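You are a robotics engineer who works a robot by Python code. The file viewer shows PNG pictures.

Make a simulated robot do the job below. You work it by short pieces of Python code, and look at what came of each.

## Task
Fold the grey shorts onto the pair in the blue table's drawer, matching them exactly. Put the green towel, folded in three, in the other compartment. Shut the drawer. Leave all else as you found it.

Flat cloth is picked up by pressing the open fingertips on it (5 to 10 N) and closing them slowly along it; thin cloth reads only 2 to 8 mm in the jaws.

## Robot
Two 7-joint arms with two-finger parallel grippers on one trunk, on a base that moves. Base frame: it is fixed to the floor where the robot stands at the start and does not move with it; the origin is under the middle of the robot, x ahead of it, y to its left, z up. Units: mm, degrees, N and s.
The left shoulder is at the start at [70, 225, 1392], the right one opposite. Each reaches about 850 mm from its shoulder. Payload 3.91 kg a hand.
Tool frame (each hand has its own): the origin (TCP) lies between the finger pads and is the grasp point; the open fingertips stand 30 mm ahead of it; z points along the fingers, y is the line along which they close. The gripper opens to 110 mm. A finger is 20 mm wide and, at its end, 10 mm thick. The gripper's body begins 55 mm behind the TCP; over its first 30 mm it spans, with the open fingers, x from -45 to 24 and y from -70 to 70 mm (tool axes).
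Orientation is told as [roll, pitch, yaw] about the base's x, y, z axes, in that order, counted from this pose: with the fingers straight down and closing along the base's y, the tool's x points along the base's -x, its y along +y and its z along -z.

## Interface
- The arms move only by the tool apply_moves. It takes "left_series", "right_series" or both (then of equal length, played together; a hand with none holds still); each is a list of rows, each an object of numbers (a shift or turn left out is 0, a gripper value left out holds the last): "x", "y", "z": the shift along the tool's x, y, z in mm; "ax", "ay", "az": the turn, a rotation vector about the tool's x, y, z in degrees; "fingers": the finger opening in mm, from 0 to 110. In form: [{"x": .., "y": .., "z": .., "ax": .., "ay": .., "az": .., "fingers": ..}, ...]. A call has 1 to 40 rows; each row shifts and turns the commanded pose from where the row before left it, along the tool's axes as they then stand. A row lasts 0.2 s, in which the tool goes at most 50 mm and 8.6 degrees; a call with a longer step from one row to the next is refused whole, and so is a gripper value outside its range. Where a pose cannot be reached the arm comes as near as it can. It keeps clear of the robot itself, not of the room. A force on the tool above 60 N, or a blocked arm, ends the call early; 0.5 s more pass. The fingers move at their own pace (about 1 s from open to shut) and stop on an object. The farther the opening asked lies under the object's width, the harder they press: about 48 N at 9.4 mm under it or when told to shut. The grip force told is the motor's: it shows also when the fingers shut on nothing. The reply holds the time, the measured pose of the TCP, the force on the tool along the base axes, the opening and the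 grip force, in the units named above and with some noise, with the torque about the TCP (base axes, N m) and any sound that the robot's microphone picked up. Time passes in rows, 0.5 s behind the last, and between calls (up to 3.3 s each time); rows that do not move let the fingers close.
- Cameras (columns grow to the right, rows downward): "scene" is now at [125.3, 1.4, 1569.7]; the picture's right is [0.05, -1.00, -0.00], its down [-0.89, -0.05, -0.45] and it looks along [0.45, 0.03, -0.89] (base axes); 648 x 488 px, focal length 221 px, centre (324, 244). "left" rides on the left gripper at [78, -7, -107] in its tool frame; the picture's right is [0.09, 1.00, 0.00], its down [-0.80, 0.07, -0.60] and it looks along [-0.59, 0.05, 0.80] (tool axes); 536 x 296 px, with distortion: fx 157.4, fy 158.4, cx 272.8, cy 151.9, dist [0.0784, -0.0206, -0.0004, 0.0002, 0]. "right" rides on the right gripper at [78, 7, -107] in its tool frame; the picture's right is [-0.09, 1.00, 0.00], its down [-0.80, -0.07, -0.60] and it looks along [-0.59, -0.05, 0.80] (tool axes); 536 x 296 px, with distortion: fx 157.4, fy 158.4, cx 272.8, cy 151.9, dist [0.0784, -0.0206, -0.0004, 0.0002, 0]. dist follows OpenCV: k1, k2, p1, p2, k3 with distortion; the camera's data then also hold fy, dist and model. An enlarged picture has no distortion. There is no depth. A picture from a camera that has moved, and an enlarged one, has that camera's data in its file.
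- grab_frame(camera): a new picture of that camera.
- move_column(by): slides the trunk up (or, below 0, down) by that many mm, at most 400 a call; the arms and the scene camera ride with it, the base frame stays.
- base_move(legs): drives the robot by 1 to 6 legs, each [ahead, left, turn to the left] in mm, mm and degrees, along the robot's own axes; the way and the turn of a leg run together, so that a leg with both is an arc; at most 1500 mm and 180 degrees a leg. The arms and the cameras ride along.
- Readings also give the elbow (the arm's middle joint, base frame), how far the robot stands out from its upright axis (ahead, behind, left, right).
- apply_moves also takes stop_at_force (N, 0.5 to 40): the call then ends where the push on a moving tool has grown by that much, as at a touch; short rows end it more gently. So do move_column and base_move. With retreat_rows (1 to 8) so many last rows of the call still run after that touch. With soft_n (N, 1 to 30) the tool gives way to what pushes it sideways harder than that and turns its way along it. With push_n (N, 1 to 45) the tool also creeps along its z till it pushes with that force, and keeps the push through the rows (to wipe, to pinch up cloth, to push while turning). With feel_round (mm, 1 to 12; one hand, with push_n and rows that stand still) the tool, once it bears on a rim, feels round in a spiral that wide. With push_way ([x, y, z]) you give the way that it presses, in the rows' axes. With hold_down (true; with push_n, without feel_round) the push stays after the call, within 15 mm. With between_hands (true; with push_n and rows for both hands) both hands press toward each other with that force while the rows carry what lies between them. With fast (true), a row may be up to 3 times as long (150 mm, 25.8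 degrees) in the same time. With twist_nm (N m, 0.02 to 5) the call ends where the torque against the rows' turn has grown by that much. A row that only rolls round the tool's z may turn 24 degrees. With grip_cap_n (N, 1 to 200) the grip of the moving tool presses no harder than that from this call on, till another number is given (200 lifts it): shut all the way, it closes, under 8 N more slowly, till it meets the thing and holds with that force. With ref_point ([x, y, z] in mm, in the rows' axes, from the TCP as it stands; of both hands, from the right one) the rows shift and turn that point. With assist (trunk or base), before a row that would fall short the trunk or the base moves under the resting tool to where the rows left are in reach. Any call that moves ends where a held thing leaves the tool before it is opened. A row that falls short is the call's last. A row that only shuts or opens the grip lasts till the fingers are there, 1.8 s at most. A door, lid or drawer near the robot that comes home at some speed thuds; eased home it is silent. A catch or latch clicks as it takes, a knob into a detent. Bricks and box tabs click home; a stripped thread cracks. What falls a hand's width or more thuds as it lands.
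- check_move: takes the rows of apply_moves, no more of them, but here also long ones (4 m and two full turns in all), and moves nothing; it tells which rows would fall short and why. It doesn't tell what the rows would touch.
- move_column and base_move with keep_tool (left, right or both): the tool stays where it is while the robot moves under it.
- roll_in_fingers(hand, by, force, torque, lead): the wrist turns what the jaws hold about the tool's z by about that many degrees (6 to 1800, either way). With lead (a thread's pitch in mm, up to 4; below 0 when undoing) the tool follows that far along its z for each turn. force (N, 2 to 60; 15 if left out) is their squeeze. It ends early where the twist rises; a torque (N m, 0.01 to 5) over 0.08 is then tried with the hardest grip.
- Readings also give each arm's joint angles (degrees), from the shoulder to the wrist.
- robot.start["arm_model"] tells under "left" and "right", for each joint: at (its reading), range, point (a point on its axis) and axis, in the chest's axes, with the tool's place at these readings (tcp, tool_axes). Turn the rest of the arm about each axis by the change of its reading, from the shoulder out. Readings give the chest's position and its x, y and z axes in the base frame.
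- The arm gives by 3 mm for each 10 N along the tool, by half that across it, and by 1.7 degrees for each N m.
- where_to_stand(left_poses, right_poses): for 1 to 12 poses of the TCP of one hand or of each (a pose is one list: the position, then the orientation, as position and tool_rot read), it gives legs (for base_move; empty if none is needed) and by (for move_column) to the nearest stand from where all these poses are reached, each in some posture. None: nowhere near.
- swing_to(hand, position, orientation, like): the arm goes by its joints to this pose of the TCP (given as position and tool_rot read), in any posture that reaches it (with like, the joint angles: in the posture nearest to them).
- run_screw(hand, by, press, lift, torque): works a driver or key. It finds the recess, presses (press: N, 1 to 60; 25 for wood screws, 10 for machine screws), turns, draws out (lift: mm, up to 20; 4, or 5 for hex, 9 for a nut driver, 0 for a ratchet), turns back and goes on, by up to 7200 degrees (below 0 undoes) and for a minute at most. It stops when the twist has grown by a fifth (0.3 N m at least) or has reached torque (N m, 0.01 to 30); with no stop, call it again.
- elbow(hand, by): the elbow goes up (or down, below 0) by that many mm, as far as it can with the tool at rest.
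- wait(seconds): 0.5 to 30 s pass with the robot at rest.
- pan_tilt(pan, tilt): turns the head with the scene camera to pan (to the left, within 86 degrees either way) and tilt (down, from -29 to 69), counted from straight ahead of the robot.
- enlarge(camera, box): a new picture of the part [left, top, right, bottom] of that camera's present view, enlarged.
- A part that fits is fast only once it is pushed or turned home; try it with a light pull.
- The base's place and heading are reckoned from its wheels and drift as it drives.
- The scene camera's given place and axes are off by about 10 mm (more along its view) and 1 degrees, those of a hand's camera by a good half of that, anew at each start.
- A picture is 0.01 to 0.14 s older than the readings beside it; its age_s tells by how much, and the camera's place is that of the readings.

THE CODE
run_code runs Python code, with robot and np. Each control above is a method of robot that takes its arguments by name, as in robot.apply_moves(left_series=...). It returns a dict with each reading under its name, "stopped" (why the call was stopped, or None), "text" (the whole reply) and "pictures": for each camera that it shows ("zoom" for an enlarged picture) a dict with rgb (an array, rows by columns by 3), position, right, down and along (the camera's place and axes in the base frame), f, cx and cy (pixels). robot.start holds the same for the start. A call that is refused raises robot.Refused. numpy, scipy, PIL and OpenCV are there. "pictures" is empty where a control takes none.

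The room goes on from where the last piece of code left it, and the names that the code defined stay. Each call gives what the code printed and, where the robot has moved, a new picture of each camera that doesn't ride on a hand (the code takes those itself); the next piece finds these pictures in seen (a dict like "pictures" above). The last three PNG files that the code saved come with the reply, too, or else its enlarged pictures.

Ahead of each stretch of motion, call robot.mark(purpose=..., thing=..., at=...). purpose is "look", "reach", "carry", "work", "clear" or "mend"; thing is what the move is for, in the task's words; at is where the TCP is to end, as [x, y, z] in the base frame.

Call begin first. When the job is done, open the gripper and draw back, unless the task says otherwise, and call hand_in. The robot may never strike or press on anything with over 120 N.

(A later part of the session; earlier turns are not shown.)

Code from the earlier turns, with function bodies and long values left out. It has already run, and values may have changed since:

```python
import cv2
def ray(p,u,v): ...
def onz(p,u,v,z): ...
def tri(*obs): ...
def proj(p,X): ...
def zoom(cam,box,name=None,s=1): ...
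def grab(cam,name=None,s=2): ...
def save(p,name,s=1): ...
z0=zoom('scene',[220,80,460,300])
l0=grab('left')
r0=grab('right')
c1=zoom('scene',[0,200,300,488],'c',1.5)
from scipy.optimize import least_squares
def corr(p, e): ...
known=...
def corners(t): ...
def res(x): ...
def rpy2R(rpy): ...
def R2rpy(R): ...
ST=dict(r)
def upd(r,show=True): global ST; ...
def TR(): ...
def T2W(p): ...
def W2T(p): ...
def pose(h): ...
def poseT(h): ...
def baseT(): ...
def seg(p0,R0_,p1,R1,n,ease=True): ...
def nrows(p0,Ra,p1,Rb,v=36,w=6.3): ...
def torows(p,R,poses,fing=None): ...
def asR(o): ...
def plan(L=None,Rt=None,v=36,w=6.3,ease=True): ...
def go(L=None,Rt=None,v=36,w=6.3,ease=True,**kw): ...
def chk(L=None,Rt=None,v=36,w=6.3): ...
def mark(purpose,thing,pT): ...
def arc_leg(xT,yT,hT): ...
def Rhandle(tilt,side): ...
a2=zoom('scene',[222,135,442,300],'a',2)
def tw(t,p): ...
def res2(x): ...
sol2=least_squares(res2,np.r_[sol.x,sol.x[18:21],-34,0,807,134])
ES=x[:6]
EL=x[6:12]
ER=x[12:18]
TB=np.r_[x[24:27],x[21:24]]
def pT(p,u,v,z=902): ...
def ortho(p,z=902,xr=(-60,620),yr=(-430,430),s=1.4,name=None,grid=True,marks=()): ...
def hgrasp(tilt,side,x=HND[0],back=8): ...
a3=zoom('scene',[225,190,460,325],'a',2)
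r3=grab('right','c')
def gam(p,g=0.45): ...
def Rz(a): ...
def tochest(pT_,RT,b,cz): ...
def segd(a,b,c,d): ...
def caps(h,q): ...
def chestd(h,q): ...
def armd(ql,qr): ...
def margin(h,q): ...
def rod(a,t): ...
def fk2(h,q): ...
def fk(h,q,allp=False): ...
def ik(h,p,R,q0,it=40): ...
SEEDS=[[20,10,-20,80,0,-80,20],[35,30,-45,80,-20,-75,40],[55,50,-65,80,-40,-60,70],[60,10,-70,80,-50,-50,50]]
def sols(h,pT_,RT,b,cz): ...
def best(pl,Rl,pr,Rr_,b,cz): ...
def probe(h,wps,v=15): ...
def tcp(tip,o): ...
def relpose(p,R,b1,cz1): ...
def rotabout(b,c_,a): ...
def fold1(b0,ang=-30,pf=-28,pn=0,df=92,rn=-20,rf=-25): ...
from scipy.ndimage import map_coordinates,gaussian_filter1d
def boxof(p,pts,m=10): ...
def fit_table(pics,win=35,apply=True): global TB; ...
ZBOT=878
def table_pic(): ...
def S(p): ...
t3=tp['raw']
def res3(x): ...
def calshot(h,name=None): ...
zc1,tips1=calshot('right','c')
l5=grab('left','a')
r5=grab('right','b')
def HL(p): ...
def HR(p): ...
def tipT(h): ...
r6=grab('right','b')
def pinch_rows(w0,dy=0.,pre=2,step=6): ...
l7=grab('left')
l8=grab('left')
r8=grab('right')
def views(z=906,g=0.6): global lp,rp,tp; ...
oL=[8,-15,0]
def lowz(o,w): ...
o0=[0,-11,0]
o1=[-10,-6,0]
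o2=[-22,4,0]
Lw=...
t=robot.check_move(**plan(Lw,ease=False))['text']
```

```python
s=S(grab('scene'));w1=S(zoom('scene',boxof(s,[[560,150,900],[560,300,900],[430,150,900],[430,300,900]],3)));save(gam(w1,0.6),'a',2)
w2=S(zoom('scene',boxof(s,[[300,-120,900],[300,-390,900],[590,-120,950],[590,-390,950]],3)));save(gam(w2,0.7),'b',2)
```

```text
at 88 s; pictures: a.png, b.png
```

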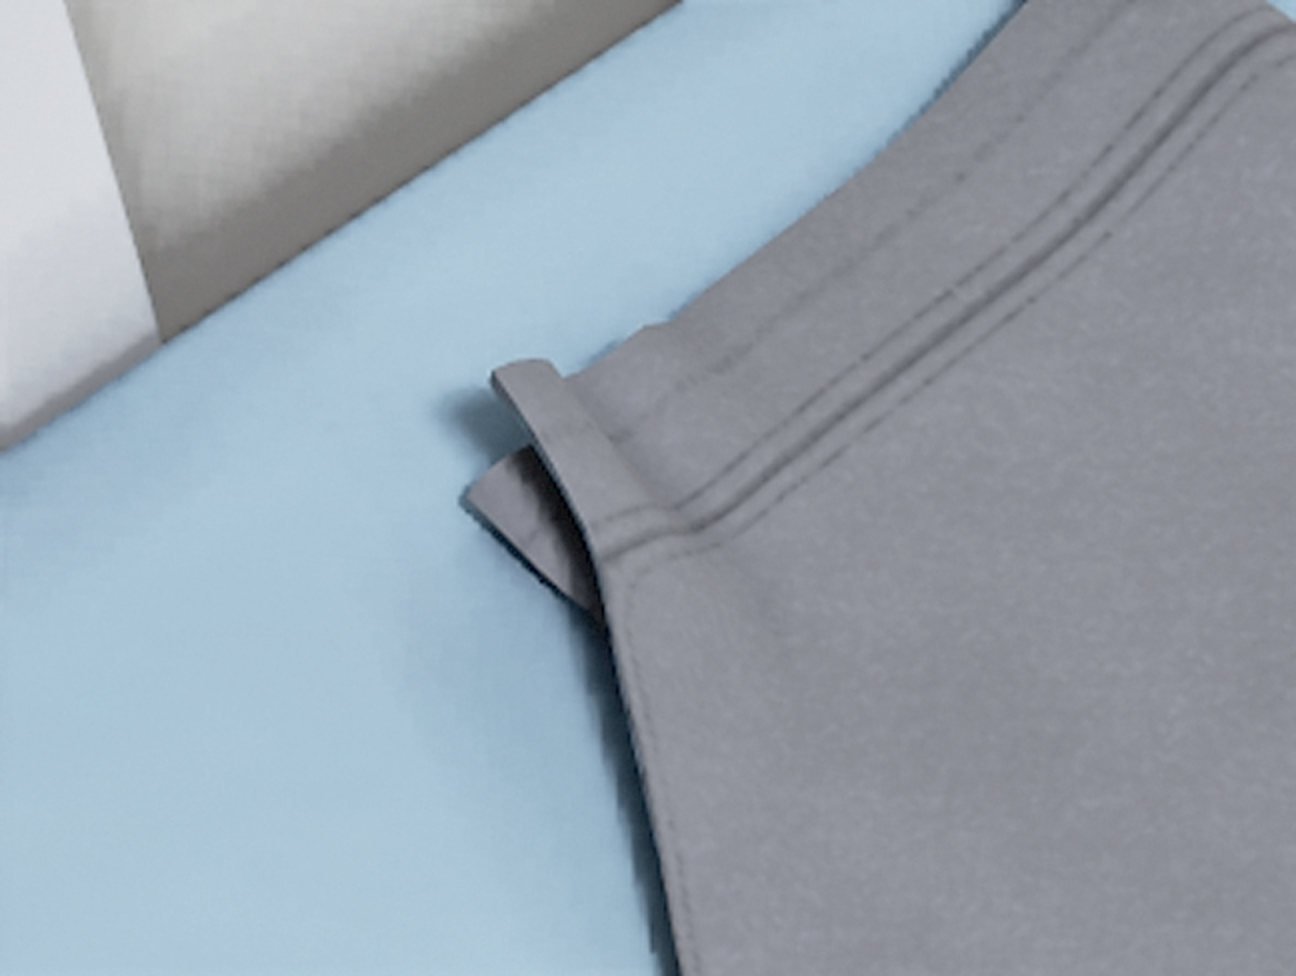

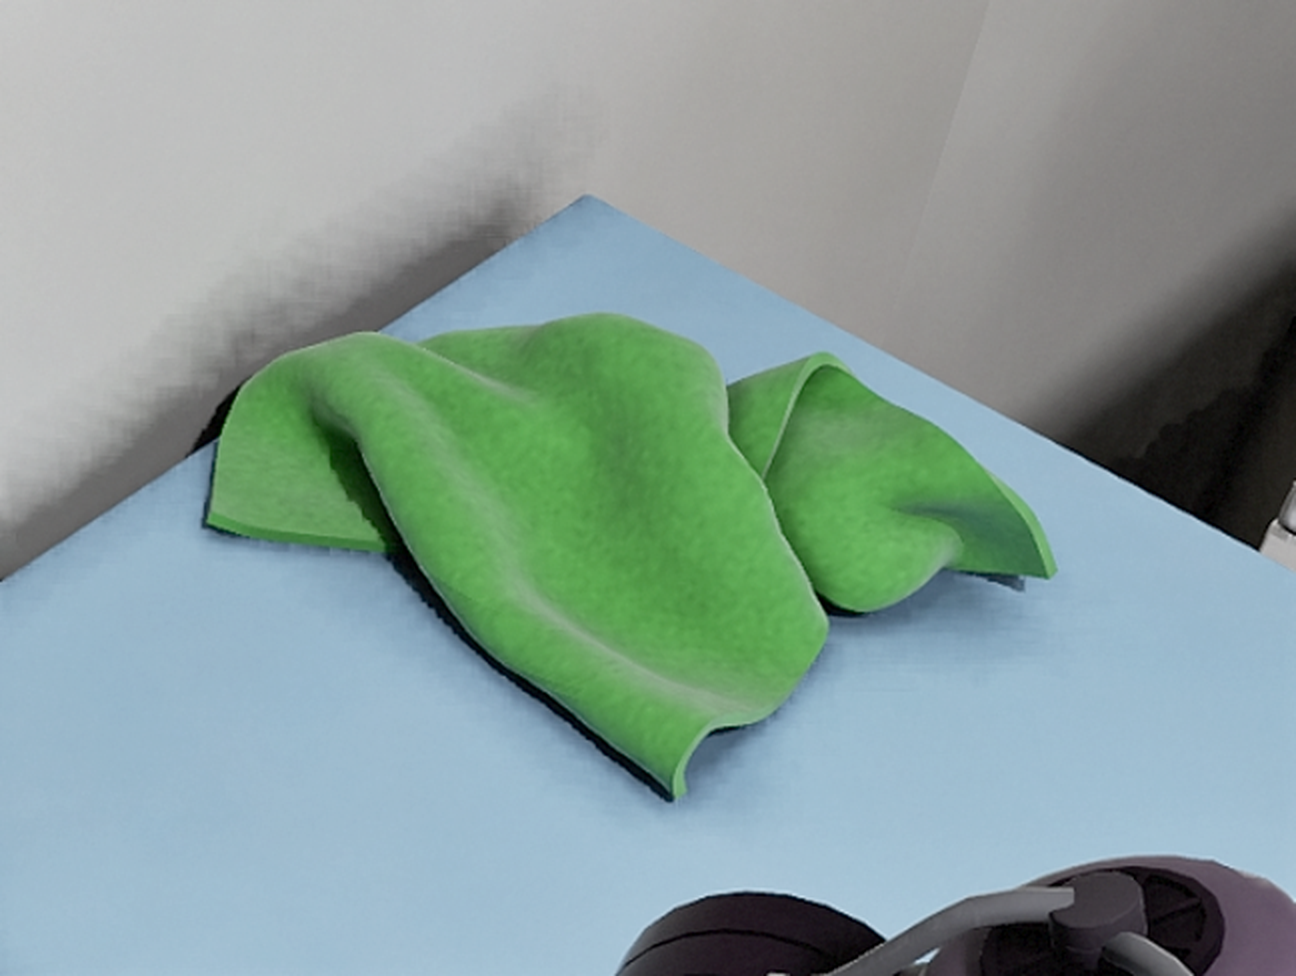

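```python
o2=[-18,0,0]
Lw=[tcp([140,330,935],o2)+(None,4),tcp([150,322,903.6+lowz(o2,4)],o2)+(None,3)]
mark('work','grey shorts, slid to the table edge',[93,137,935])
go(Lw);print(tipT('left'))
pL,RL=poseT('left');pR,RR=poseT('right')
s=plan([(pL+[-78,0,0],None,None,7)],[(pR+[-78,0,0],None,None,7)]);t=robot.check_move(**s)['text'];print(t)
if 'short' not in t:
    upd(robot.apply_moves(**s));views()
```

```text
t 90.2 stopped: None | base [83.5, -172.6, 2.0] chest z 1404.5 out [620.0, 260.0, 290.0, 290.0]
   left T [148.9 330.4 936.4] rpy [-18.2, -0.2, 70.0] F [-1.0, 0.3, 3.8] w 4.0 g 0.0 q [-21.0, -1.5, -24.2, 113.1, 34.4, -73.1, 53.7]
   right T [172.1 137.4 935.1] rpy [0.1, 0.1, 71.0] F [-0.7, 0.1, 4.5] w 56.2 g 0.2 q [53.3, -13.8, -35.9, 23.5, -56.1, -64.6, 17.4]
   >> left joints allow a turn about the tool's z of: [360.0, -20.0]
[149.   321.03 907.9 ]
every row is in reach
t 92.1 stopped: None | base [83.5, -172.6, 2.0] chest z 1404.4 out [600.0, 260.0, 310.0, 290.0]
   left T [ 71.9 329.7 936.4] rpy [-18.2, -0.3, 70.1] F [-1.0, 2.5, 2.9] w 4.0 g 0.1 q [-14.3, 4.6, -44.6, 109.4, 50.9, -72.3, 59.6]
   right T [ 93.9 137.  935.3] rpy [0.1, 0.0, 70.8] F [0.8, 0.4, 4.6] w 56.2 g 0.1 q [42.4, -1.5, -32.2, 46.9, -76.6, -69.3, 32.9]
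   >> left joints allow a turn about the tool's z of: [360.0, -40.0]
   >> right joints allow a turn about the tool's z of: [170.0, -270.0]
tips [ 72.06 320.34 907.9 ] [ 93.92 137.04 905.3 ]
at 93 s; pictures: scene, a.png, b.png, c.png
```

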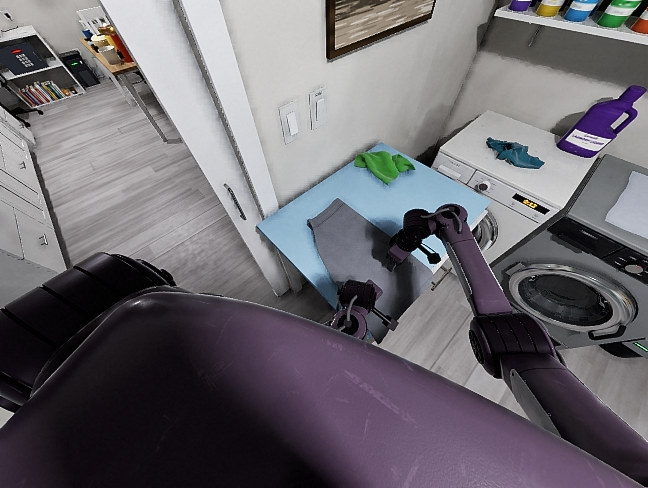

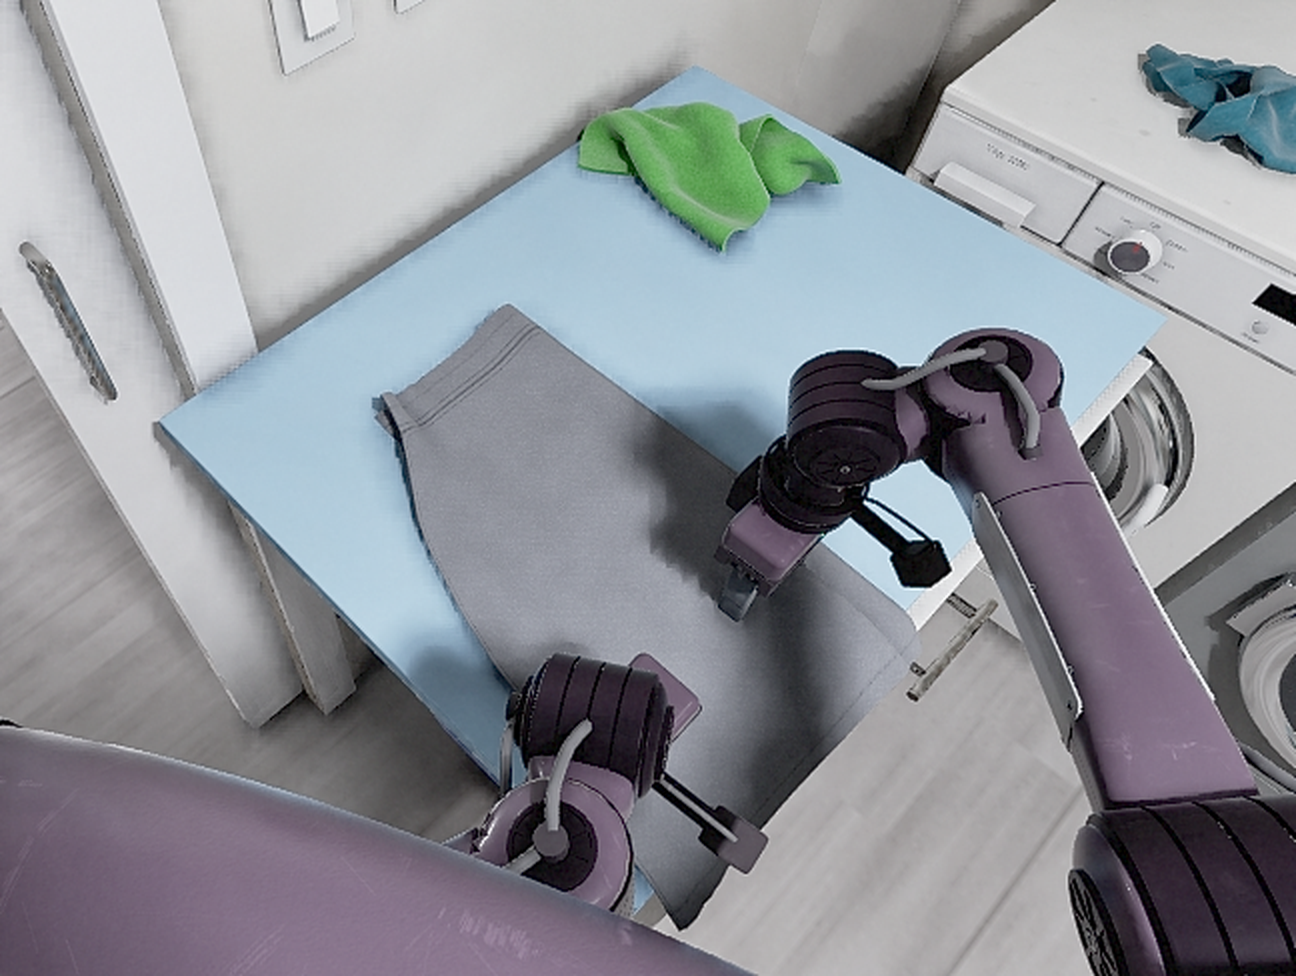

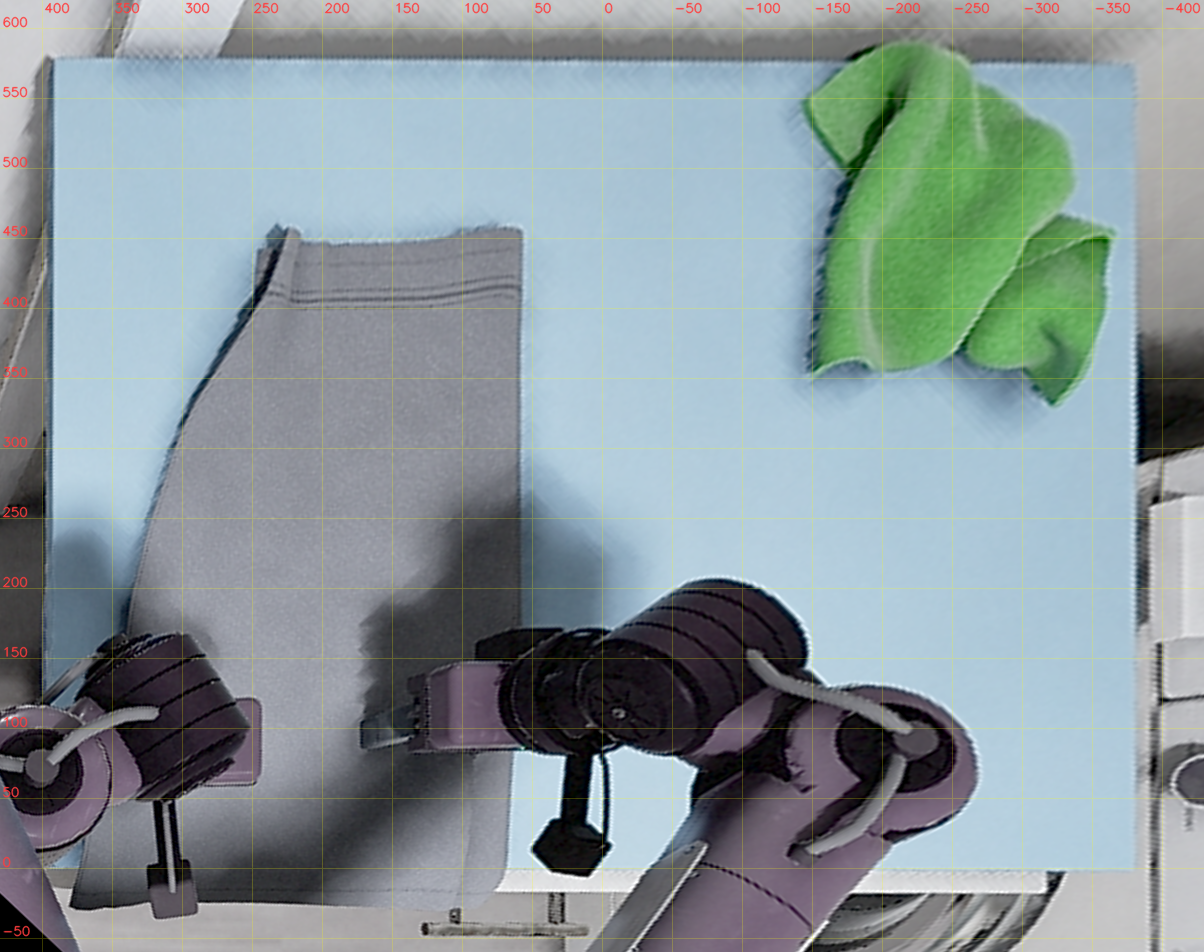

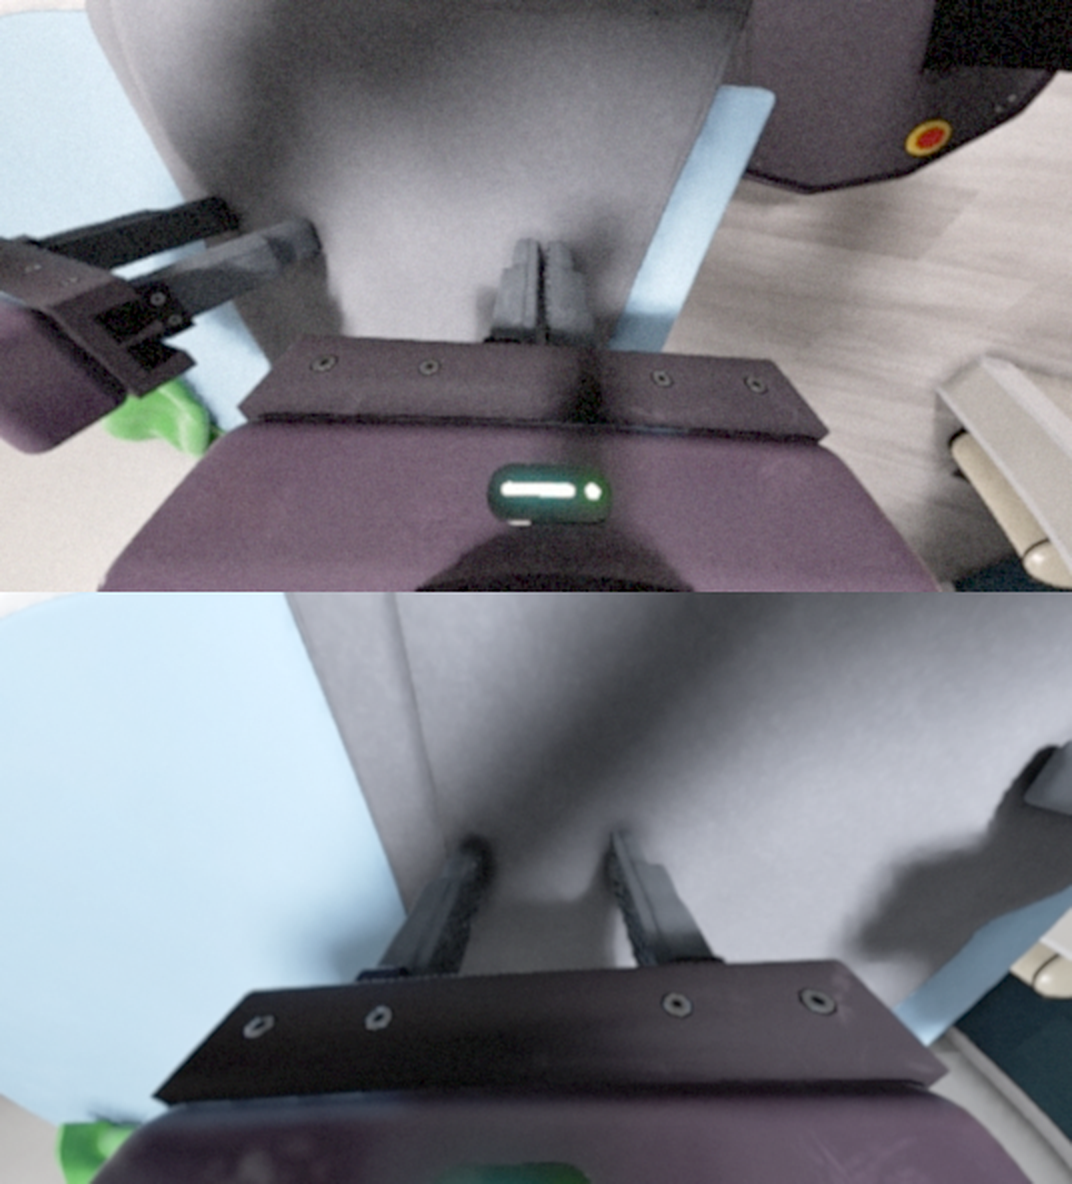

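```python
YL,YR=338,116
def H2(x,z,tilt,w=None,n=None,yl=None,yr=None):
    a=tcp([x,YL if yl is None else yl,z],Rhandle(tilt,1))+(w,);b_=tcp([x,YR if yr is None else yr,z],Rhandle(tilt,-1))+(w,)
    return (a+(n,),b_+(n,)) if n else (a,b_)
def rel(wp,bb,cz): return relpose(wp[0],wp[1],bb,cz)+tuple(wp[2:])
for cz in(1340,1300):
  for bx in(-500,-540):
    bA=[bx,227,0];bB=[-255,227,0];d=bB[0]-bA[0]
    seq=[(H2(-60,930,15),bA),(H2(-6,885,12),bA),(H2(-4,903,12),bA),(H2(176-d/2,1005,60),bA),(H2(346,915,105),bB)]
    pL,RL=poseT('left');pR,RR=poseT('right')
    L=[(pL+[0,0,60],None,None)]+[rel(w[0],bb,cz) for w,bb in seq];Rr_=[(pR+[0,0,60],None,None)]+[rel(w[1],bb,cz) for w,bb in seq]
    s=plan(L,Rr_,v=70,w=12,ease=False)
    print(cz,bx,len(s['left_series']),robot.check_move(**s)['text'][:500])
    for w,bb in seq[1:]:
        sc,ql,qr=best(*w[0][:2],*w[1][:2],bb,cz);print('    ',round(sc),None if ql is None else (ql.round(),qr.round()))
```

```text
1340 -500 26 left hand would fall short: row 26 (row 26: joint 3 at its end (1 is at the shoulder); short by 9.0 mm and 4.0 degrees; another posture of the arm reaches the last pose; with assist the robot looks for a place from which the rows are in reach)
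right hand would fall short: row 19, 20, 21, 26 (row 19: joint 3 at its end (1 is at the shoulder); short by 8.0 mm and 3.0 degrees; another posture of the arm reaches the last pose; with assist the robot looks for a place from which the rows are in reach)
     8 (array([  30.,   29., -107.,   85.,   80.,  -35.,  -47.]), array([  30.,   29., -108.,   85.,   80.,  -35.,  -47.]))
     8 (array([  72.,    6., -143.,   92.,  -67.,  -98.,  120.]), array([  30.,   31., -106.,   89.,   80.,  -35.,  -50.]))
     46 (array([ 14.,   4., -13., 107., -45., -90., -32.]), array([ 13.,   4., -12., 107., -45., -90., -32.]))
     32 (array([ 56.,  -7.,   3.,  26., -39., -99., -45.]), array([ 55.,  -7.,   4.,  26., -40., -99., -45.]))
1340 -540 26 left hand would fall short: row 17, 18, 19, 20, 21, 22, 23, 26 (row 17: joint 3, 5 at its end (1 is at the shoulder); short by 20.0 mm and 1.0 degrees; another posture of the arm reaches the last pose; with assist the robot looks for a place from which the rows are in reach)
right hand would fall short: row 17, 18, 19, 20, 21, 22, 23, 24, 25, 26 (row 17: joint 3 at its end (1 is at the shoulder); short by 21.0 mm and 1.0 degrees; another posture of the arm reaches the last pose; with assist the 
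     8 (array([  48.,   23., -129.,   79.,   80.,  -53.,  -31.]), array([  48.,   23., -130.,   79.,   80.,  -53.,  -30.]))
     8 (array([  47.,   26., -125.,   83.,   80.,  -50.,  -36.]), array([  48.,   26., -125.,   83.,   80.,  -50.,  -35.]))
     49 (array([ 17.,   4., -13., 102., -45., -89., -31.]), array([ 17.,   4., -12., 102., -46., -89., -31.]))
     32 (array([ 56.,  -7.,   3.,  26., -39., -99., -45.]), array([ 55.,  -7.,   4.,  26., -40., -99., -45.]))
1300 -500 26 left hand would fall short: row 26 (row 26: joint 3 at its end (1 is at the shoulder); short by 6.0 mm and 2.0 degrees; another posture of the arm reaches the last pose; with assist the robot looks for a place from which the rows are in reach)
right hand would fall short: row 26 (row 26: joint 3 at its end (1 is at the shoulder); short by 5.0 mm and 2.0 degrees; another posture of the arm reaches the last pose; with assist the robot looks for a place from which the rows are in reach)
     8 (array([  77.,    9., -143.,   99.,  -57.,  -99.,  109.]), array([  77.,    9., -143.,   99.,  -58.,  -99.,  111.]))
     8 (array([  80.,   10., -143.,  104.,  -52.,  -98.,  104.]), array([  80.,   11., -143.,  104.,  -53.,  -99.,  106.]))
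     16 (array([ 15.,  -3.,  -9., 109., -44., -97., -39.]), array([ 15.,  -3.,  -8., 110., -44., -97., -39.]))
     24 (array([ 65.,  -6.,   7.,  14., -61., -99., -25.]), array([ 65.,  -5.,   8.,  14., -62., -99., -25.]))
1300 -540 26 left hand would fall short: row 19, 26 (row 19: joint 3 at its end (1 is at the shoulder); short by 20.0 mm and 8.0 degrees; another posture of the arm reaches the last pose; with assist the robot looks for a place from which the rows are in reach)
right hand would fall short: row 19, 20, 26 (row 19: joint 3 at its end (1 is at the shoulder); short by 17.0 mm and 6.0 degrees; another posture of the arm reaches the last pose; with assist the robot looks for a place from which the rows are in reac
     8 (array([  45.,   29., -118.,   89.,   80.,  -47.,  -42.]), array([  45.,   30., -119.,   89.,   80.,  -47.,  -42.]))
     8 (array([  46.,   31., -116.,   93.,   80.,  -47.,  -46.]), array([  46.,   31., -117.,   93.,   80.,  -47.,  -45.]))
     20 (array([ 19.,  -3.,  -9., 105., -45., -96., -37.]), array([ 18.,  -3.,  -8., 105., -45., -96., -38.]))
     24 (array([ 65.,  -6.,   7.,  14., -61., -99., -25.]), array([ 65.,  -5.,   8.,  14., -62., -99., -25.]))
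at 93 s; pictures: scene
```

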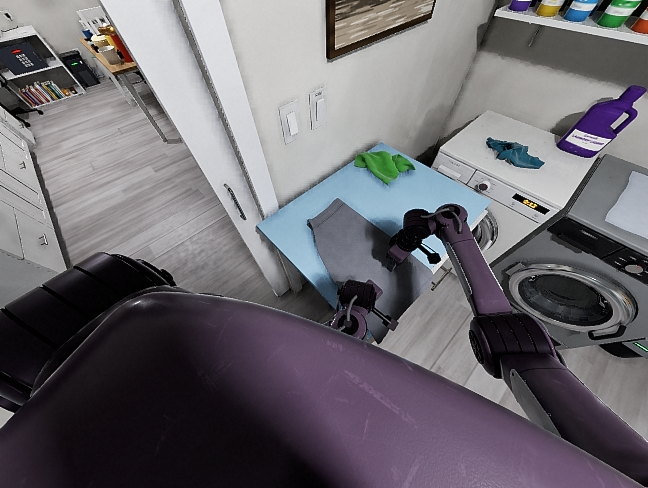

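```python
YL,YR=342,113
SD=[-1,1]
def H2(x,z,tilt,w=None,n=None,yl=None,yr=None):
    a=tcp([x,YL if yl is None else yl,z],Rhandle(tilt,SD[0]))+(w,);b_=tcp([x,YR if yr is None else yr,z],Rhandle(tilt,SD[1]))+(w,)
    return (a+(n,),b_+(n,)) if n else (a,b_)
SEEDS+=[[-10,0,-20,100,15,10,75],[20,-5,-20,70,15,0,85]]
for cz in(1400,1350,1300):
  for bx in(-520,-570):
    bA=[bx,227,0];bB=[-265,227,0];d=bB[0]-bA[0]
    seq=[(H2(-60,930,15),bA),(H2(-6,885,12),bA),(H2(-4,903,12),bA),(H2(176-d/2,995,55),bA),(H2(346,915,100),bB)]
    pL,RL=poseT('left');pR,RR=poseT('right')
    L=[(pL+[0,0,60],None,None)]+[rel(w[0],bb,cz) for w,bb in seq];Rr_=[(pR+[0,0,60],None,None)]+[rel(w[1],bb,cz) for w,bb in seq]
    s=plan(L,Rr_,v=70,w=12,ease=False)
    print(cz,bx,len(s['left_series']),robot.check_move(**s)['text'][:400])
    for w,bb in seq[1:]:
        sc,ql,qr=best(*w[0][:2],*w[1][:2],bb,cz);print('    ',round(sc),None if ql is None else (ql.round(),qr.round()))
```

```text
1400 -520 26 every row is in reach
     25 (array([  9.,  21., -74.,  71.,  61., -11., 131.]), array([  9.,  21., -73.,  71.,  61., -11., 131.]))
     25 (array([  9.,  23., -74.,  76.,  61., -13., 128.]), array([  9.,  24., -73.,  76.,  61., -13., 129.]))
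     25 (array([  7.,   7., -27., 101.,  23., -71.,  95.]), array([  6.,   6., -26., 101.,  22., -71.,  95.]))
     25 (array([ 50.,  -7.,  -5.,  27., -15., -88., 114.]), array([ 50.,  -7.,  -5.,  27., -15., -87., 114.]))
1400 -570 26 every row is in reach
     25 (array([ 13.,  18., -69.,  64.,  54., -10., 132.]), array([ 13.,  18., -69.,  64.,  54.,  -9., 132.]))
     25 (array([ 13.,  20., -69.,  69.,  54., -12., 130.]), array([ 13.,  20., -69.,  69.,  54., -12., 130.]))
     25 (array([ 10.,   4., -24.,  96.,  21., -70.,  93.]), array([ 10.,   3., -24.,  96.,  21., -70.,  93.]))
     25 (array([ 50.,  -7.,  -5.,  27., -15., -88., 114.]), array([ 50.,  -7.,  -5.,  27., -15., -87., 114.]))
1350 -520 26 every row is in reach
     25 (array([ 10.,  27., -74.,  84.,  62., -17., 124.]), array([  9.,  27., -74.,  84.,  62., -16., 124.]))
     25 (array([ 10.,  29., -74.,  88.,  62., -19., 122.]), array([ 10.,  29., -74.,  89.,  62., -18., 122.]))
     25 (array([ 10.,  10., -28., 106.,  22., -80.,  98.]), array([ 10.,   9., -28., 107.,  21., -80.,  98.]))
     25 (array([ 50.,  -7.,   0.,  35., -35., -97., 131.]), array([ 50.,  -7.,   1.,  35., -35., -97., 131.]))
1350 -570 26 every row is in reach
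     25 (array([ 13.,  24., -69.,  78.,  55., -16., 127.]), array([ 13.,  24., -69.,  78.,  55., -16., 127.]))
     25 (array([-12.,  -1., -20.,  88.,  20.,   3.,  89.]), array([-12.,  -1., -20.,  88.,  20.,   2.,  90.]))
     25 (array([ 13.,   6., -26., 101.,  21., -79.,  96.]), array([ 13.,   6., -25., 101.,  21., -78.,  96.]))
     25 (array([ 50.,  -7.,   0.,  35., -35., -97., 131.]), array([ 50.,  -7.,   1.,  35., -35., -97., 131.]))
1300 -520 26 every row is in reach
     25 (array([ 10.,  31., -74.,  96.,  64., -22., 118.]), array([ 10.,  32., -74.,  96.,  63., -22., 118.]))
     25 (array([ 11.,  33., -74.,  99.,  64., -24., 116.]), array([ 11.,  33., -73., 100.,  64., -24., 116.]))
     25 (array([ 15.,  11., -28., 111.,  19., -88., 101.]), array([ 18.,  10., -34., 109.,  47., -88.,  79.]))
     17 (array([  52.,   -9.,  -18.,   40.,   46., -106.,   62.]), array([  51.,   -9.,  -18.,   40.,   45., -106.,   62.]))
1300 -570 26 every row is in reach
     25 (array([-14.,  -1., -21.,  94.,  21.,  -2.,  88.]), array([ 14.,  29., -69.,  90.,  56., -22., 122.]))
     25 (array([ 15.,  30., -69.,  93.,  56., -25., 120.]), array([ 14.,  30., -68.,  93.,  56., -25., 120.]))
     25 (array([ 20.,   6., -31., 103.,  46., -86.,  76.]), array([ 20.,   6., -31., 103.,  46., -86.,  75.]))
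     17 (array([  52.,   -9.,  -18.,   40.,   46., -106.,   62.]), array([  51.,   -9.,  -18.,   40.,   45., -106.,   62.]))
at 93 s; pictures: scene
```

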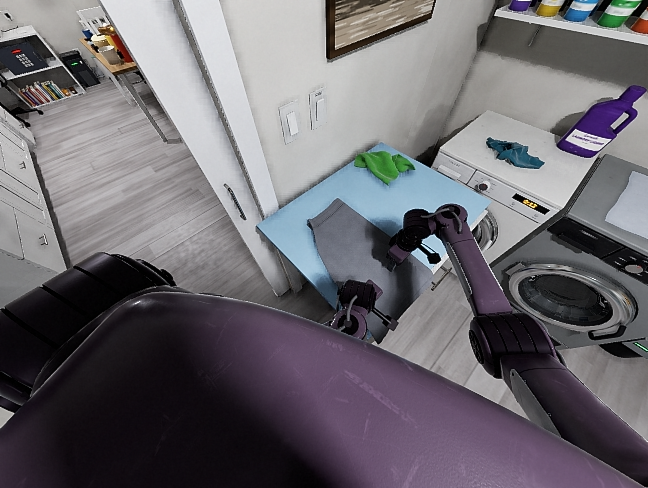

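```python
bA=[-500,227,0];cz=ST['chest position'][2]
pL,RL=poseT('left');pR,RR=poseT('right');w=H2(-75,990,40,66)
L=[(pL+[0,0,40],None,None,2),rel(w[0],bA,cz)];Rr_=[(pR+[0,0,40],None,None,2),rel(w[1],bA,cz)]
s=plan(L,Rr_);t=robot.check_move(**s)['text'];print(t,L[1][0],Rr_[1][0])
if 'short' not in t:
    mark('reach','grey shorts, hems',H2(-6,885,12)[0][0])
    upd(robot.apply_moves(**s),False)
    upd(robot.base_move(legs=[arc_leg(*bA)]))
    upd(robot.pan_tilt(pan=0,tilt=58),False)
    tp=table_pic();fit_table([tp]);views()
```

```text
right hand would fall short: row 6, 7, 8, 9, 10, 11, 12, 13, 14, 15, 16, 17, 18, 19, 20, 21, 22, 23, 25 (row 6: the arm would meet the robot's body; short by 5.0 mm and 5.0 degrees; another posture of the arm reaches the last pose; with assist the robot looks for a place from which the rows are in reach) [ 172.58  313.87 1009.28] [ -40.08  228.92 1009.28]
at 93 s; pictures: scene
```

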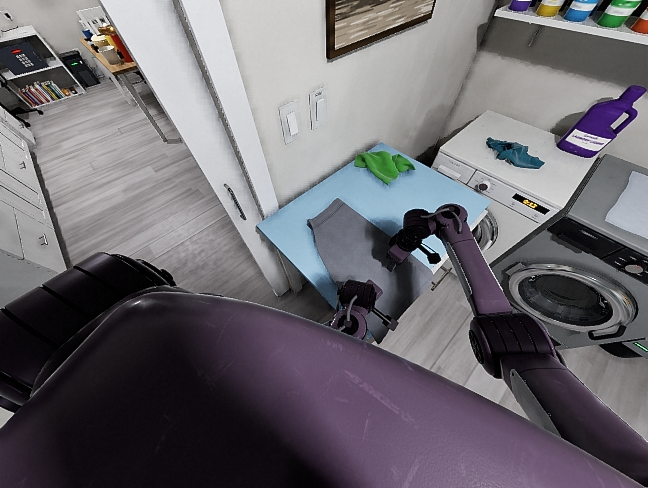

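```python
hd=baseT()[2]
ok=False
for mid in ([0,-20,hd],[0,-30,hd],[0,-10,hd]):
    pm=(pR+Rr_[1][0])/2;pm[2]=1005
    Rr2=[Rr_[0],(pm,mid,None),Rr_[1]]
    lm=seg(L[0][0],RL,L[1][0],L[1][1],2,False)[0]
    L2=[L[0],(lm[0],lm[1],None),L[1]]
    s=plan(L2,Rr2,w=8.2,ease=False);t=robot.check_move(**s)['text'];print(len(s['left_series']),t[:200])
    if 'short' not in t: ok=True;break
if ok:
    mark('reach','grey shorts, hems',H2(-6,885,12)[0][0])
    upd(robot.apply_moves(**s),False)
    upd(robot.base_move(legs=[arc_leg(*bA)]))
    upd(robot.pan_tilt(pan=0,tilt=58),False)
    tp=table_pic();fit_table([tp]);views()
```

```text
23 every row is in reach
t 104.4 stopped: None | base [343.6, -709.7, 71.9] chest z 1404.7 out [450.0, 260.0, 370.0, 490.0]
   left T [-105.5  346.7 1007.2] rpy [-50.0, 0.2, 162.0] F [-1.4, -1.7, -1.0] w 65.7 g 0.0 q [-24.5, 16.4, -39.0, 122.4, 45.3, -39.9, 83.8]
   right T [ -97.3  116.9 1008.9] rpy [49.8, -0.1, -17.6] F [1.1, 1.2, 0.4] w 66.1 g 0.1 q [53.0, 42.1, -124.0, 120.7, 69.3, -69.3, 138.0]
   >> cut short: leg 1
fit [-20.88  16.34   1.19] {'F': (44, 3.1), 'B': (58, 1.4), 'L': (47, 0.9), 'R': (54, 2.0)}
fit [1.93 0.22 0.43] {'F': (39, 5.8), 'B': (61, 0.5), 'L': (50, 0.8), 'R': (55, 1.9)}
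base [-504.23  208.68    0.15]
tips [-82.41 325.58 988.02] [-80.83  95.7  989.44]
at 106 s; pictures: scene, a.png, b.png, c.png
```

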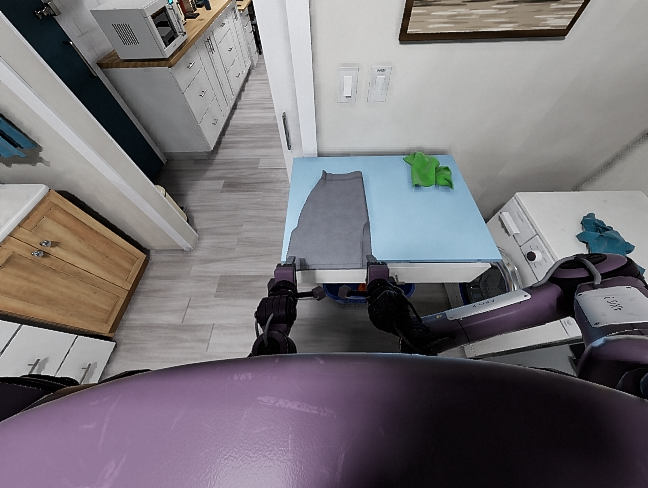

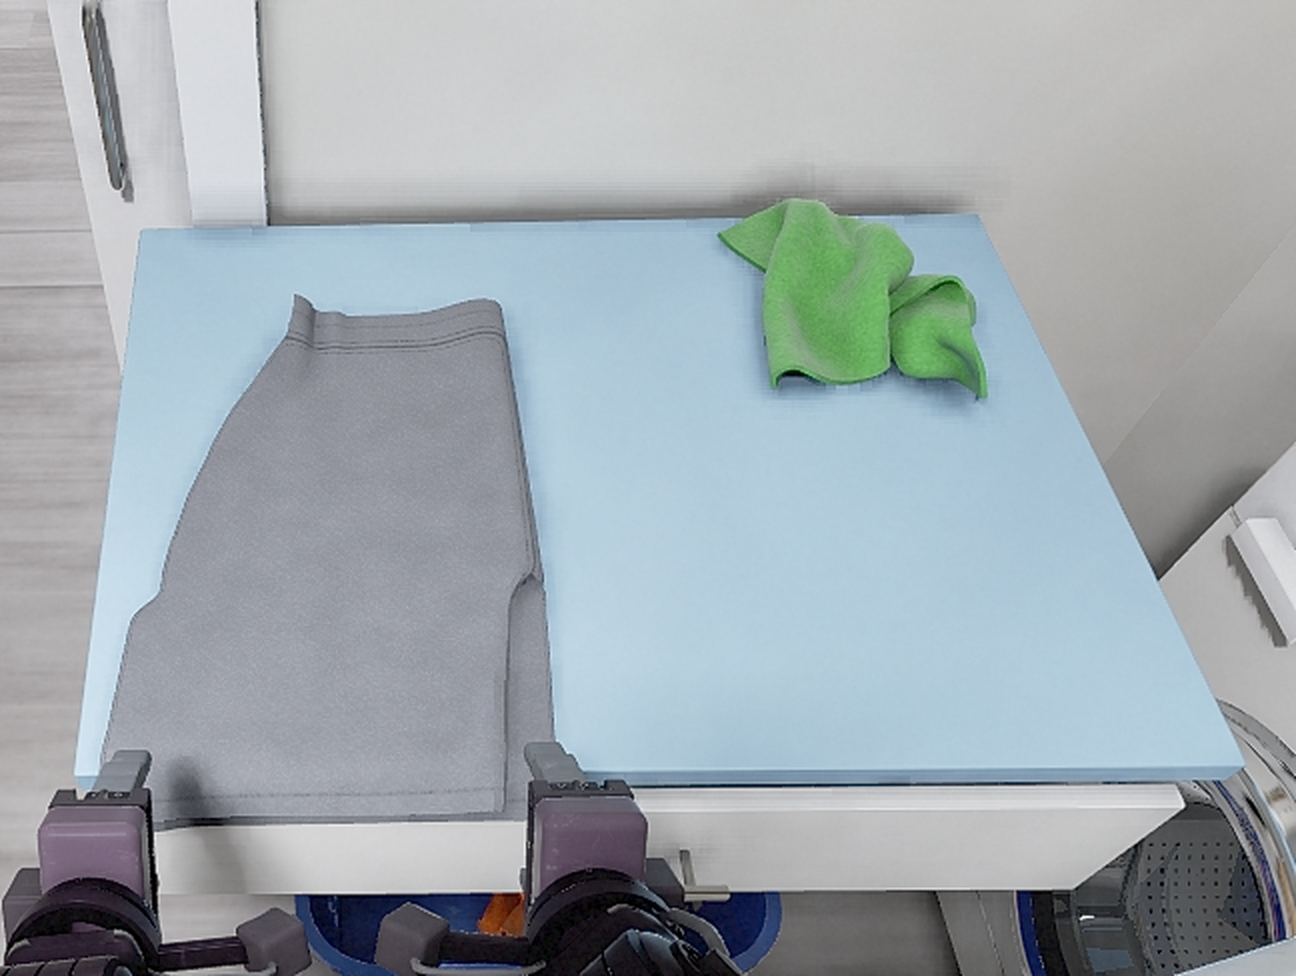

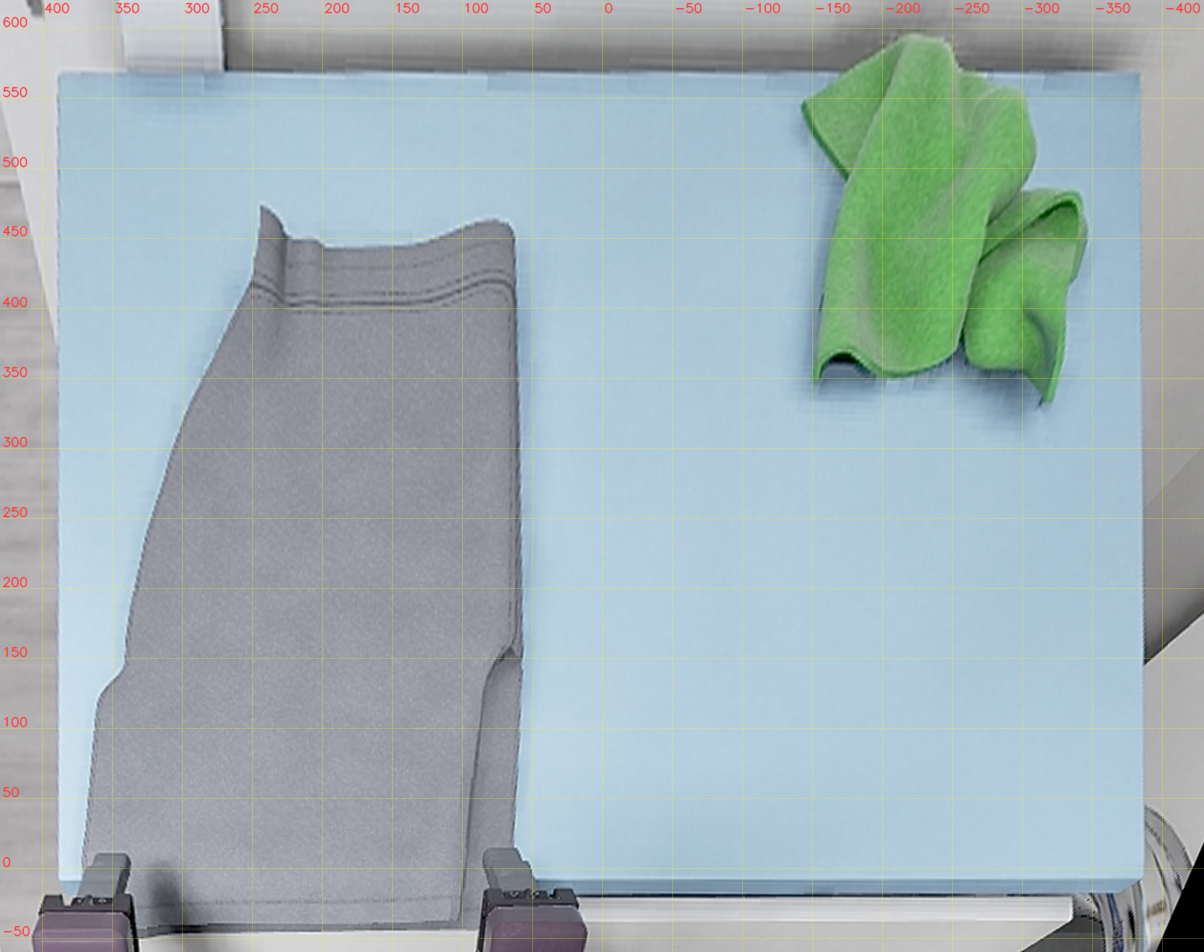

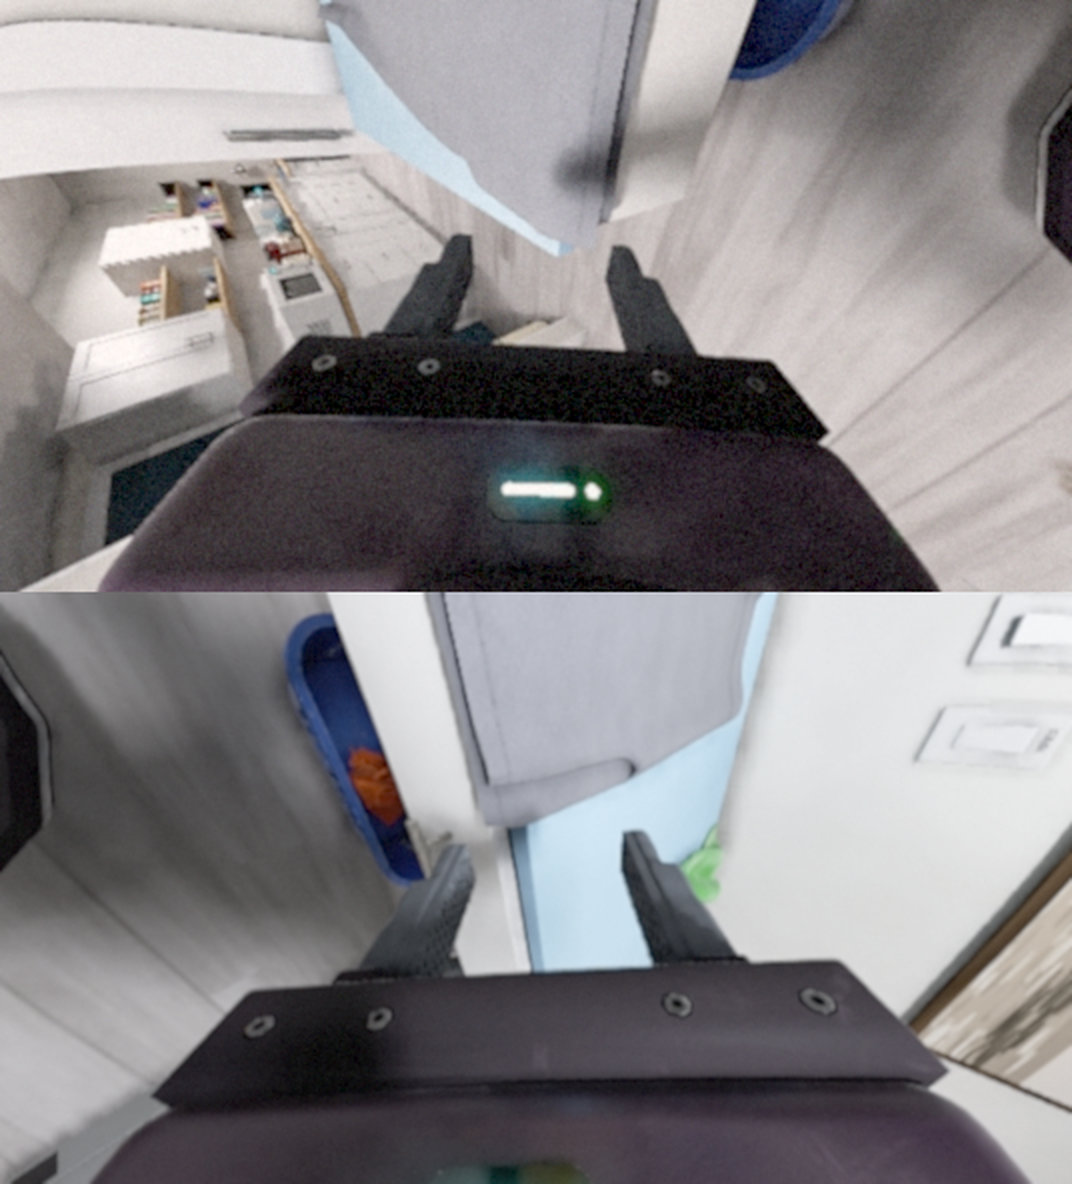

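```python
def edge_obs(p,TBk,wn=12,step=15):
    W,D=TBk[3],TBk[4];obs=[]
    t2w=lambda P:np.array(P,float)@Rz(TBk[2]).T+[TBk[0],TBk[1],0]
    cam=(p['position']-[TBk[0],TBk[1],0])@Rz(TBk[2]);im=p['rgb'].astype(float)
    bl=cv2.GaussianBlur((im[...,2]-im[...,0])/(im.sum(2)/3+12),(0,0),0.7)
    for nm,pts,n in(('F',[(0,y) for y in np.arange(-370,371,step)],(-1,0)),('B',[(D,y) for y in np.arange(-370,371,step)],(1,0)),('L',[(x,W/2) for x in np.arange(20,D-19,step)],(0,1)),('R',[(x,-W/2) for x in np.arange(20,D-19,step)],(0,-1))):
        n=np.array(n,float)
        for q in pts:
            q=np.array(q);low=(cam[:2]-q)@n>0;z=ZBOT if low else 900
            if (t2w([q[0],q[1],z])-p['position'])@p['along']<50: continue
            if p.get('dist') is not None and np.linalg.norm(cam[:2]-q)>330: continue
            t=np.arange(-wn-8,wn+8.1,0.5);P=np.c_[q+t[:,None]*n,np.full(len(t),z)]
            uv=proj(p,t2w(P))
            if uv.min()<2 or uv[:,0].max()>im.shape[1]-2 or uv[:,1].max()>im.shape[0]-2: continue
            if p.get('dist') is not None and uv[:,1].max()>160: continue
            v=map_coordinates(bl,[uv[:,1]-0.5,uv[:,0]-0.5],order=1);g=gaussian_filter1d(v,2,order=1)
            k=16+np.argmin(g[16:-16])
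            if v[k-12:k-6].mean()>0.2 and v[k+6:k+12].mean()<0.15 and 17<k<len(t)-18: obs.append((nm,low,uv[k]))
    return obs
WD=TB[3:]
T0=np.r_[sol2.x[18:21],WD];T1=np.r_[sol2.x[24:27],WD];T2=np.r_[T1[:3]+[10.0,-4.04,-1.36],WD];T3=np.r_[T2[:3]+[2.59,-18.6,-1.2],WD];T4=TB.copy()
PICS=[(z0,'s',0),(c1,'s',0),(l0,'l',0),(r0,'r',0),(a2,'s',1),(a3,'s',1),(r3,'r',1),(t3,'s',2),(l5,'l',2),(r5,'r',2),(r6,'r',2),(l7,'l',2),(w2['raw'],'s',3),(w1['raw'],'s',3),(l8,'l',3),(r8,'r',3),(tp['raw'],'s',4),(lp['raw'],'l',4),(rp['raw'],'r',4)]
Ts=[T0,T1,T2,T3,T4];EE=dict(s=ES,l=EL,r=ER)
OB=[edge_obs(corr(p,EE[k]),Ts[st]) for p,k,st in PICS]
print([(k,st,''.join(sorted(set(o[0] for o in ob))),len(ob)) for (p,k,st),ob in zip(PICS,OB)])
NRM=[]
for (p,k,st),ob in zip(PICS,OB):
    d=[]
    for nm,low,uv in ob:
        q=dict(p);q.update(position=np.zeros(3),right=np.array([1.,0,0]),down=np.array([0,1.,0]),along=np.array([0,0,1.]));d.append(ray(q,*uv)[1])
    NRM.append(np.array(d).reshape(-1,3))
tipsc=list(known)+[(zc1,'s',(78/1.5,243/1.5),tips1[0]),(zc1,'s',(783/1.5,503/1.5),tips1[1])]
pl_,Rl_=pose('left');pr_,Rr_=pose('right')
tipsc+=[(tp['raw'],'s',(130/2,750/2),pl_+Rl_[:,2]*30+Rl_[:,1]*np.sign(Rl_[2,1])*37),(tp['raw'],'s',(545/2,742/2),pr_+Rr_[:,2]*30+Rr_[:,1]*np.sign(Rr_[2,1])*37)]
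def res4(x,split=False):
    E=dict(s=x[:6],l=x[6:12],r=x[12:18]);W,D,zb,H=x[18:22];o=[]
    for (p,k,st),ob,dn in zip(PICS,OB,NRM):
        if not ob: o.append(np.zeros(0));continue
        t=x[22+3*st:25+3*st];q=corr(p,E[k]);Rc=np.c_[q['right'],q['down'],q['along']];M=Rz(t[2])
        oc=(q['position']-[t[0],t[1],0])@M;d=dn@Rc.T@M
        z=np.array([zb if low else H for _,low,_ in ob]);P=oc+d*((z-oc[2])/d[:,2])[:,None]
        e=np.array([{'F':-P[i,0],'B':P[i,0]-D,'L':P[i,1]-W/2,'R':-P[i,1]-W/2}[nm] for i,(nm,_,_) in enumerate(ob)])
        o.append(e if split else e/2.0)
    if split: return o
    for p,k,uv,X in tipsc: o.append((proj(corr(p,E[k]),X)[0]-uv)/p['f']/0.002)
    o+= [x[:6]/[1,1,1,8,8,12],x[6:12]/[.6,.6,.6,5,5,6],x[12:18]/[.6,.6,.6,5,5,6],[(H-899.5)/0.3]]
    return np.concatenate(o)
x0=np.r_[ES,EL,ER,WD[0],WD[1],878,899.5,np.concatenate([t[:3] for t in Ts])]
s4=least_squares(res4,x0,loss='soft_l1',f_scale=1);x=s4.x
print(x[:18].reshape(3,6),x[18:22],(x[22:]-x0[22:]).reshape(-1,3))
for (p,k,st),ob,e in zip(PICS,OB,res4(x,True)):
    nm=np.array([o[0] for o in ob]);print(k,st,{c_:round(float(np.median(e[nm==c_])),1) for c_ in 'FBLR' if len(ob) and (nm==c_).any()})
print(s4.fun[-19-2*len(tipsc):-19].round(1))
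```

```text
[('s', 0, 'BFLR', 156), ('s', 0, 'FLR', 94), ('l', 0, 'L', 16), ('r', 0, 'F', 7), ('s', 1, 'BFLR', 152), ('s', 1, 'FLR', 86), ('r', 1, '', 0), ('s', 2, 'BFLR', 128), ('l', 2, 'B', 6), ('r', 2, 'R', 9), ('r', 2, 'R', 6), ('l', 2, 'B', 4), ('s', 3, 'BR', 31), ('s', 3, 'B', 9), ('l', 3, 'B', 1), ('r', 3, 'FL', 11), ('s', 4, 'BFLR', 144), ('l', 4, '', 0), ('r', 4, '', 0)]
[[ 0.6  -1.13  0.81 -2.85  1.79 -9.26]
 [-0.18  0.15  0.25  2.94  5.93  1.77]
 [-0.01 -0.22 -0.24 -2.24 -4.51  7.79]] [782.45 586.89 875.98 899.51] [[-0.3  -4.56 -0.07]
 [-0.06 -2.21  0.15]
 [-3.17 -8.26  0.04]
 [-2.19 -4.14 -0.01]
 [-0.69 -6.84  0.23]]
s 0 {'F': -0.3, 'B': -0.1, 'L': -0.1, 'R': -1.2}
s 0 {'F': 0.1, 'L': -0.6, 'R': -0.4}
l 0 {'L': 0.0}
r 0 {'F': -0.1}
s 1 {'F': -0.7, 'B': 0.4, 'L': 0.3, 'R': 0.4}
s 1 {'F': 1.0, 'L': 0.7, 'R': 0.5}
r 1 {}
s 2 {'F': 0.3, 'B': 0.1, 'L': 0.1, 'R': -0.4}
l 2 {'B': -0.0}
r 2 {'R': -0.2}
r 2 {'R': 0.3}
l 2 {'B': -0.3}
s 3 {'B': -0.1, 'R': -0.3}
s 3 {'B': 0.1}
l 3 {'B': 1.0}
r 3 {'F': 0.0, 'L': -0.1}
s 4 {'F': -0.0, 'B': 0.0, 'L': -0.0, 'R': -0.4}
l 4 {}
r 4 {}
[-1.4 -0.9 -0.8 -1.7  2.2 -2.6 -1.8 -1.3 -4.7 -2.5 -0.   0.9 -0.5  0.7  2.4  3.4 -1.1  4.2]
at 106 s; pictures: none, as the robot has not moved
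```

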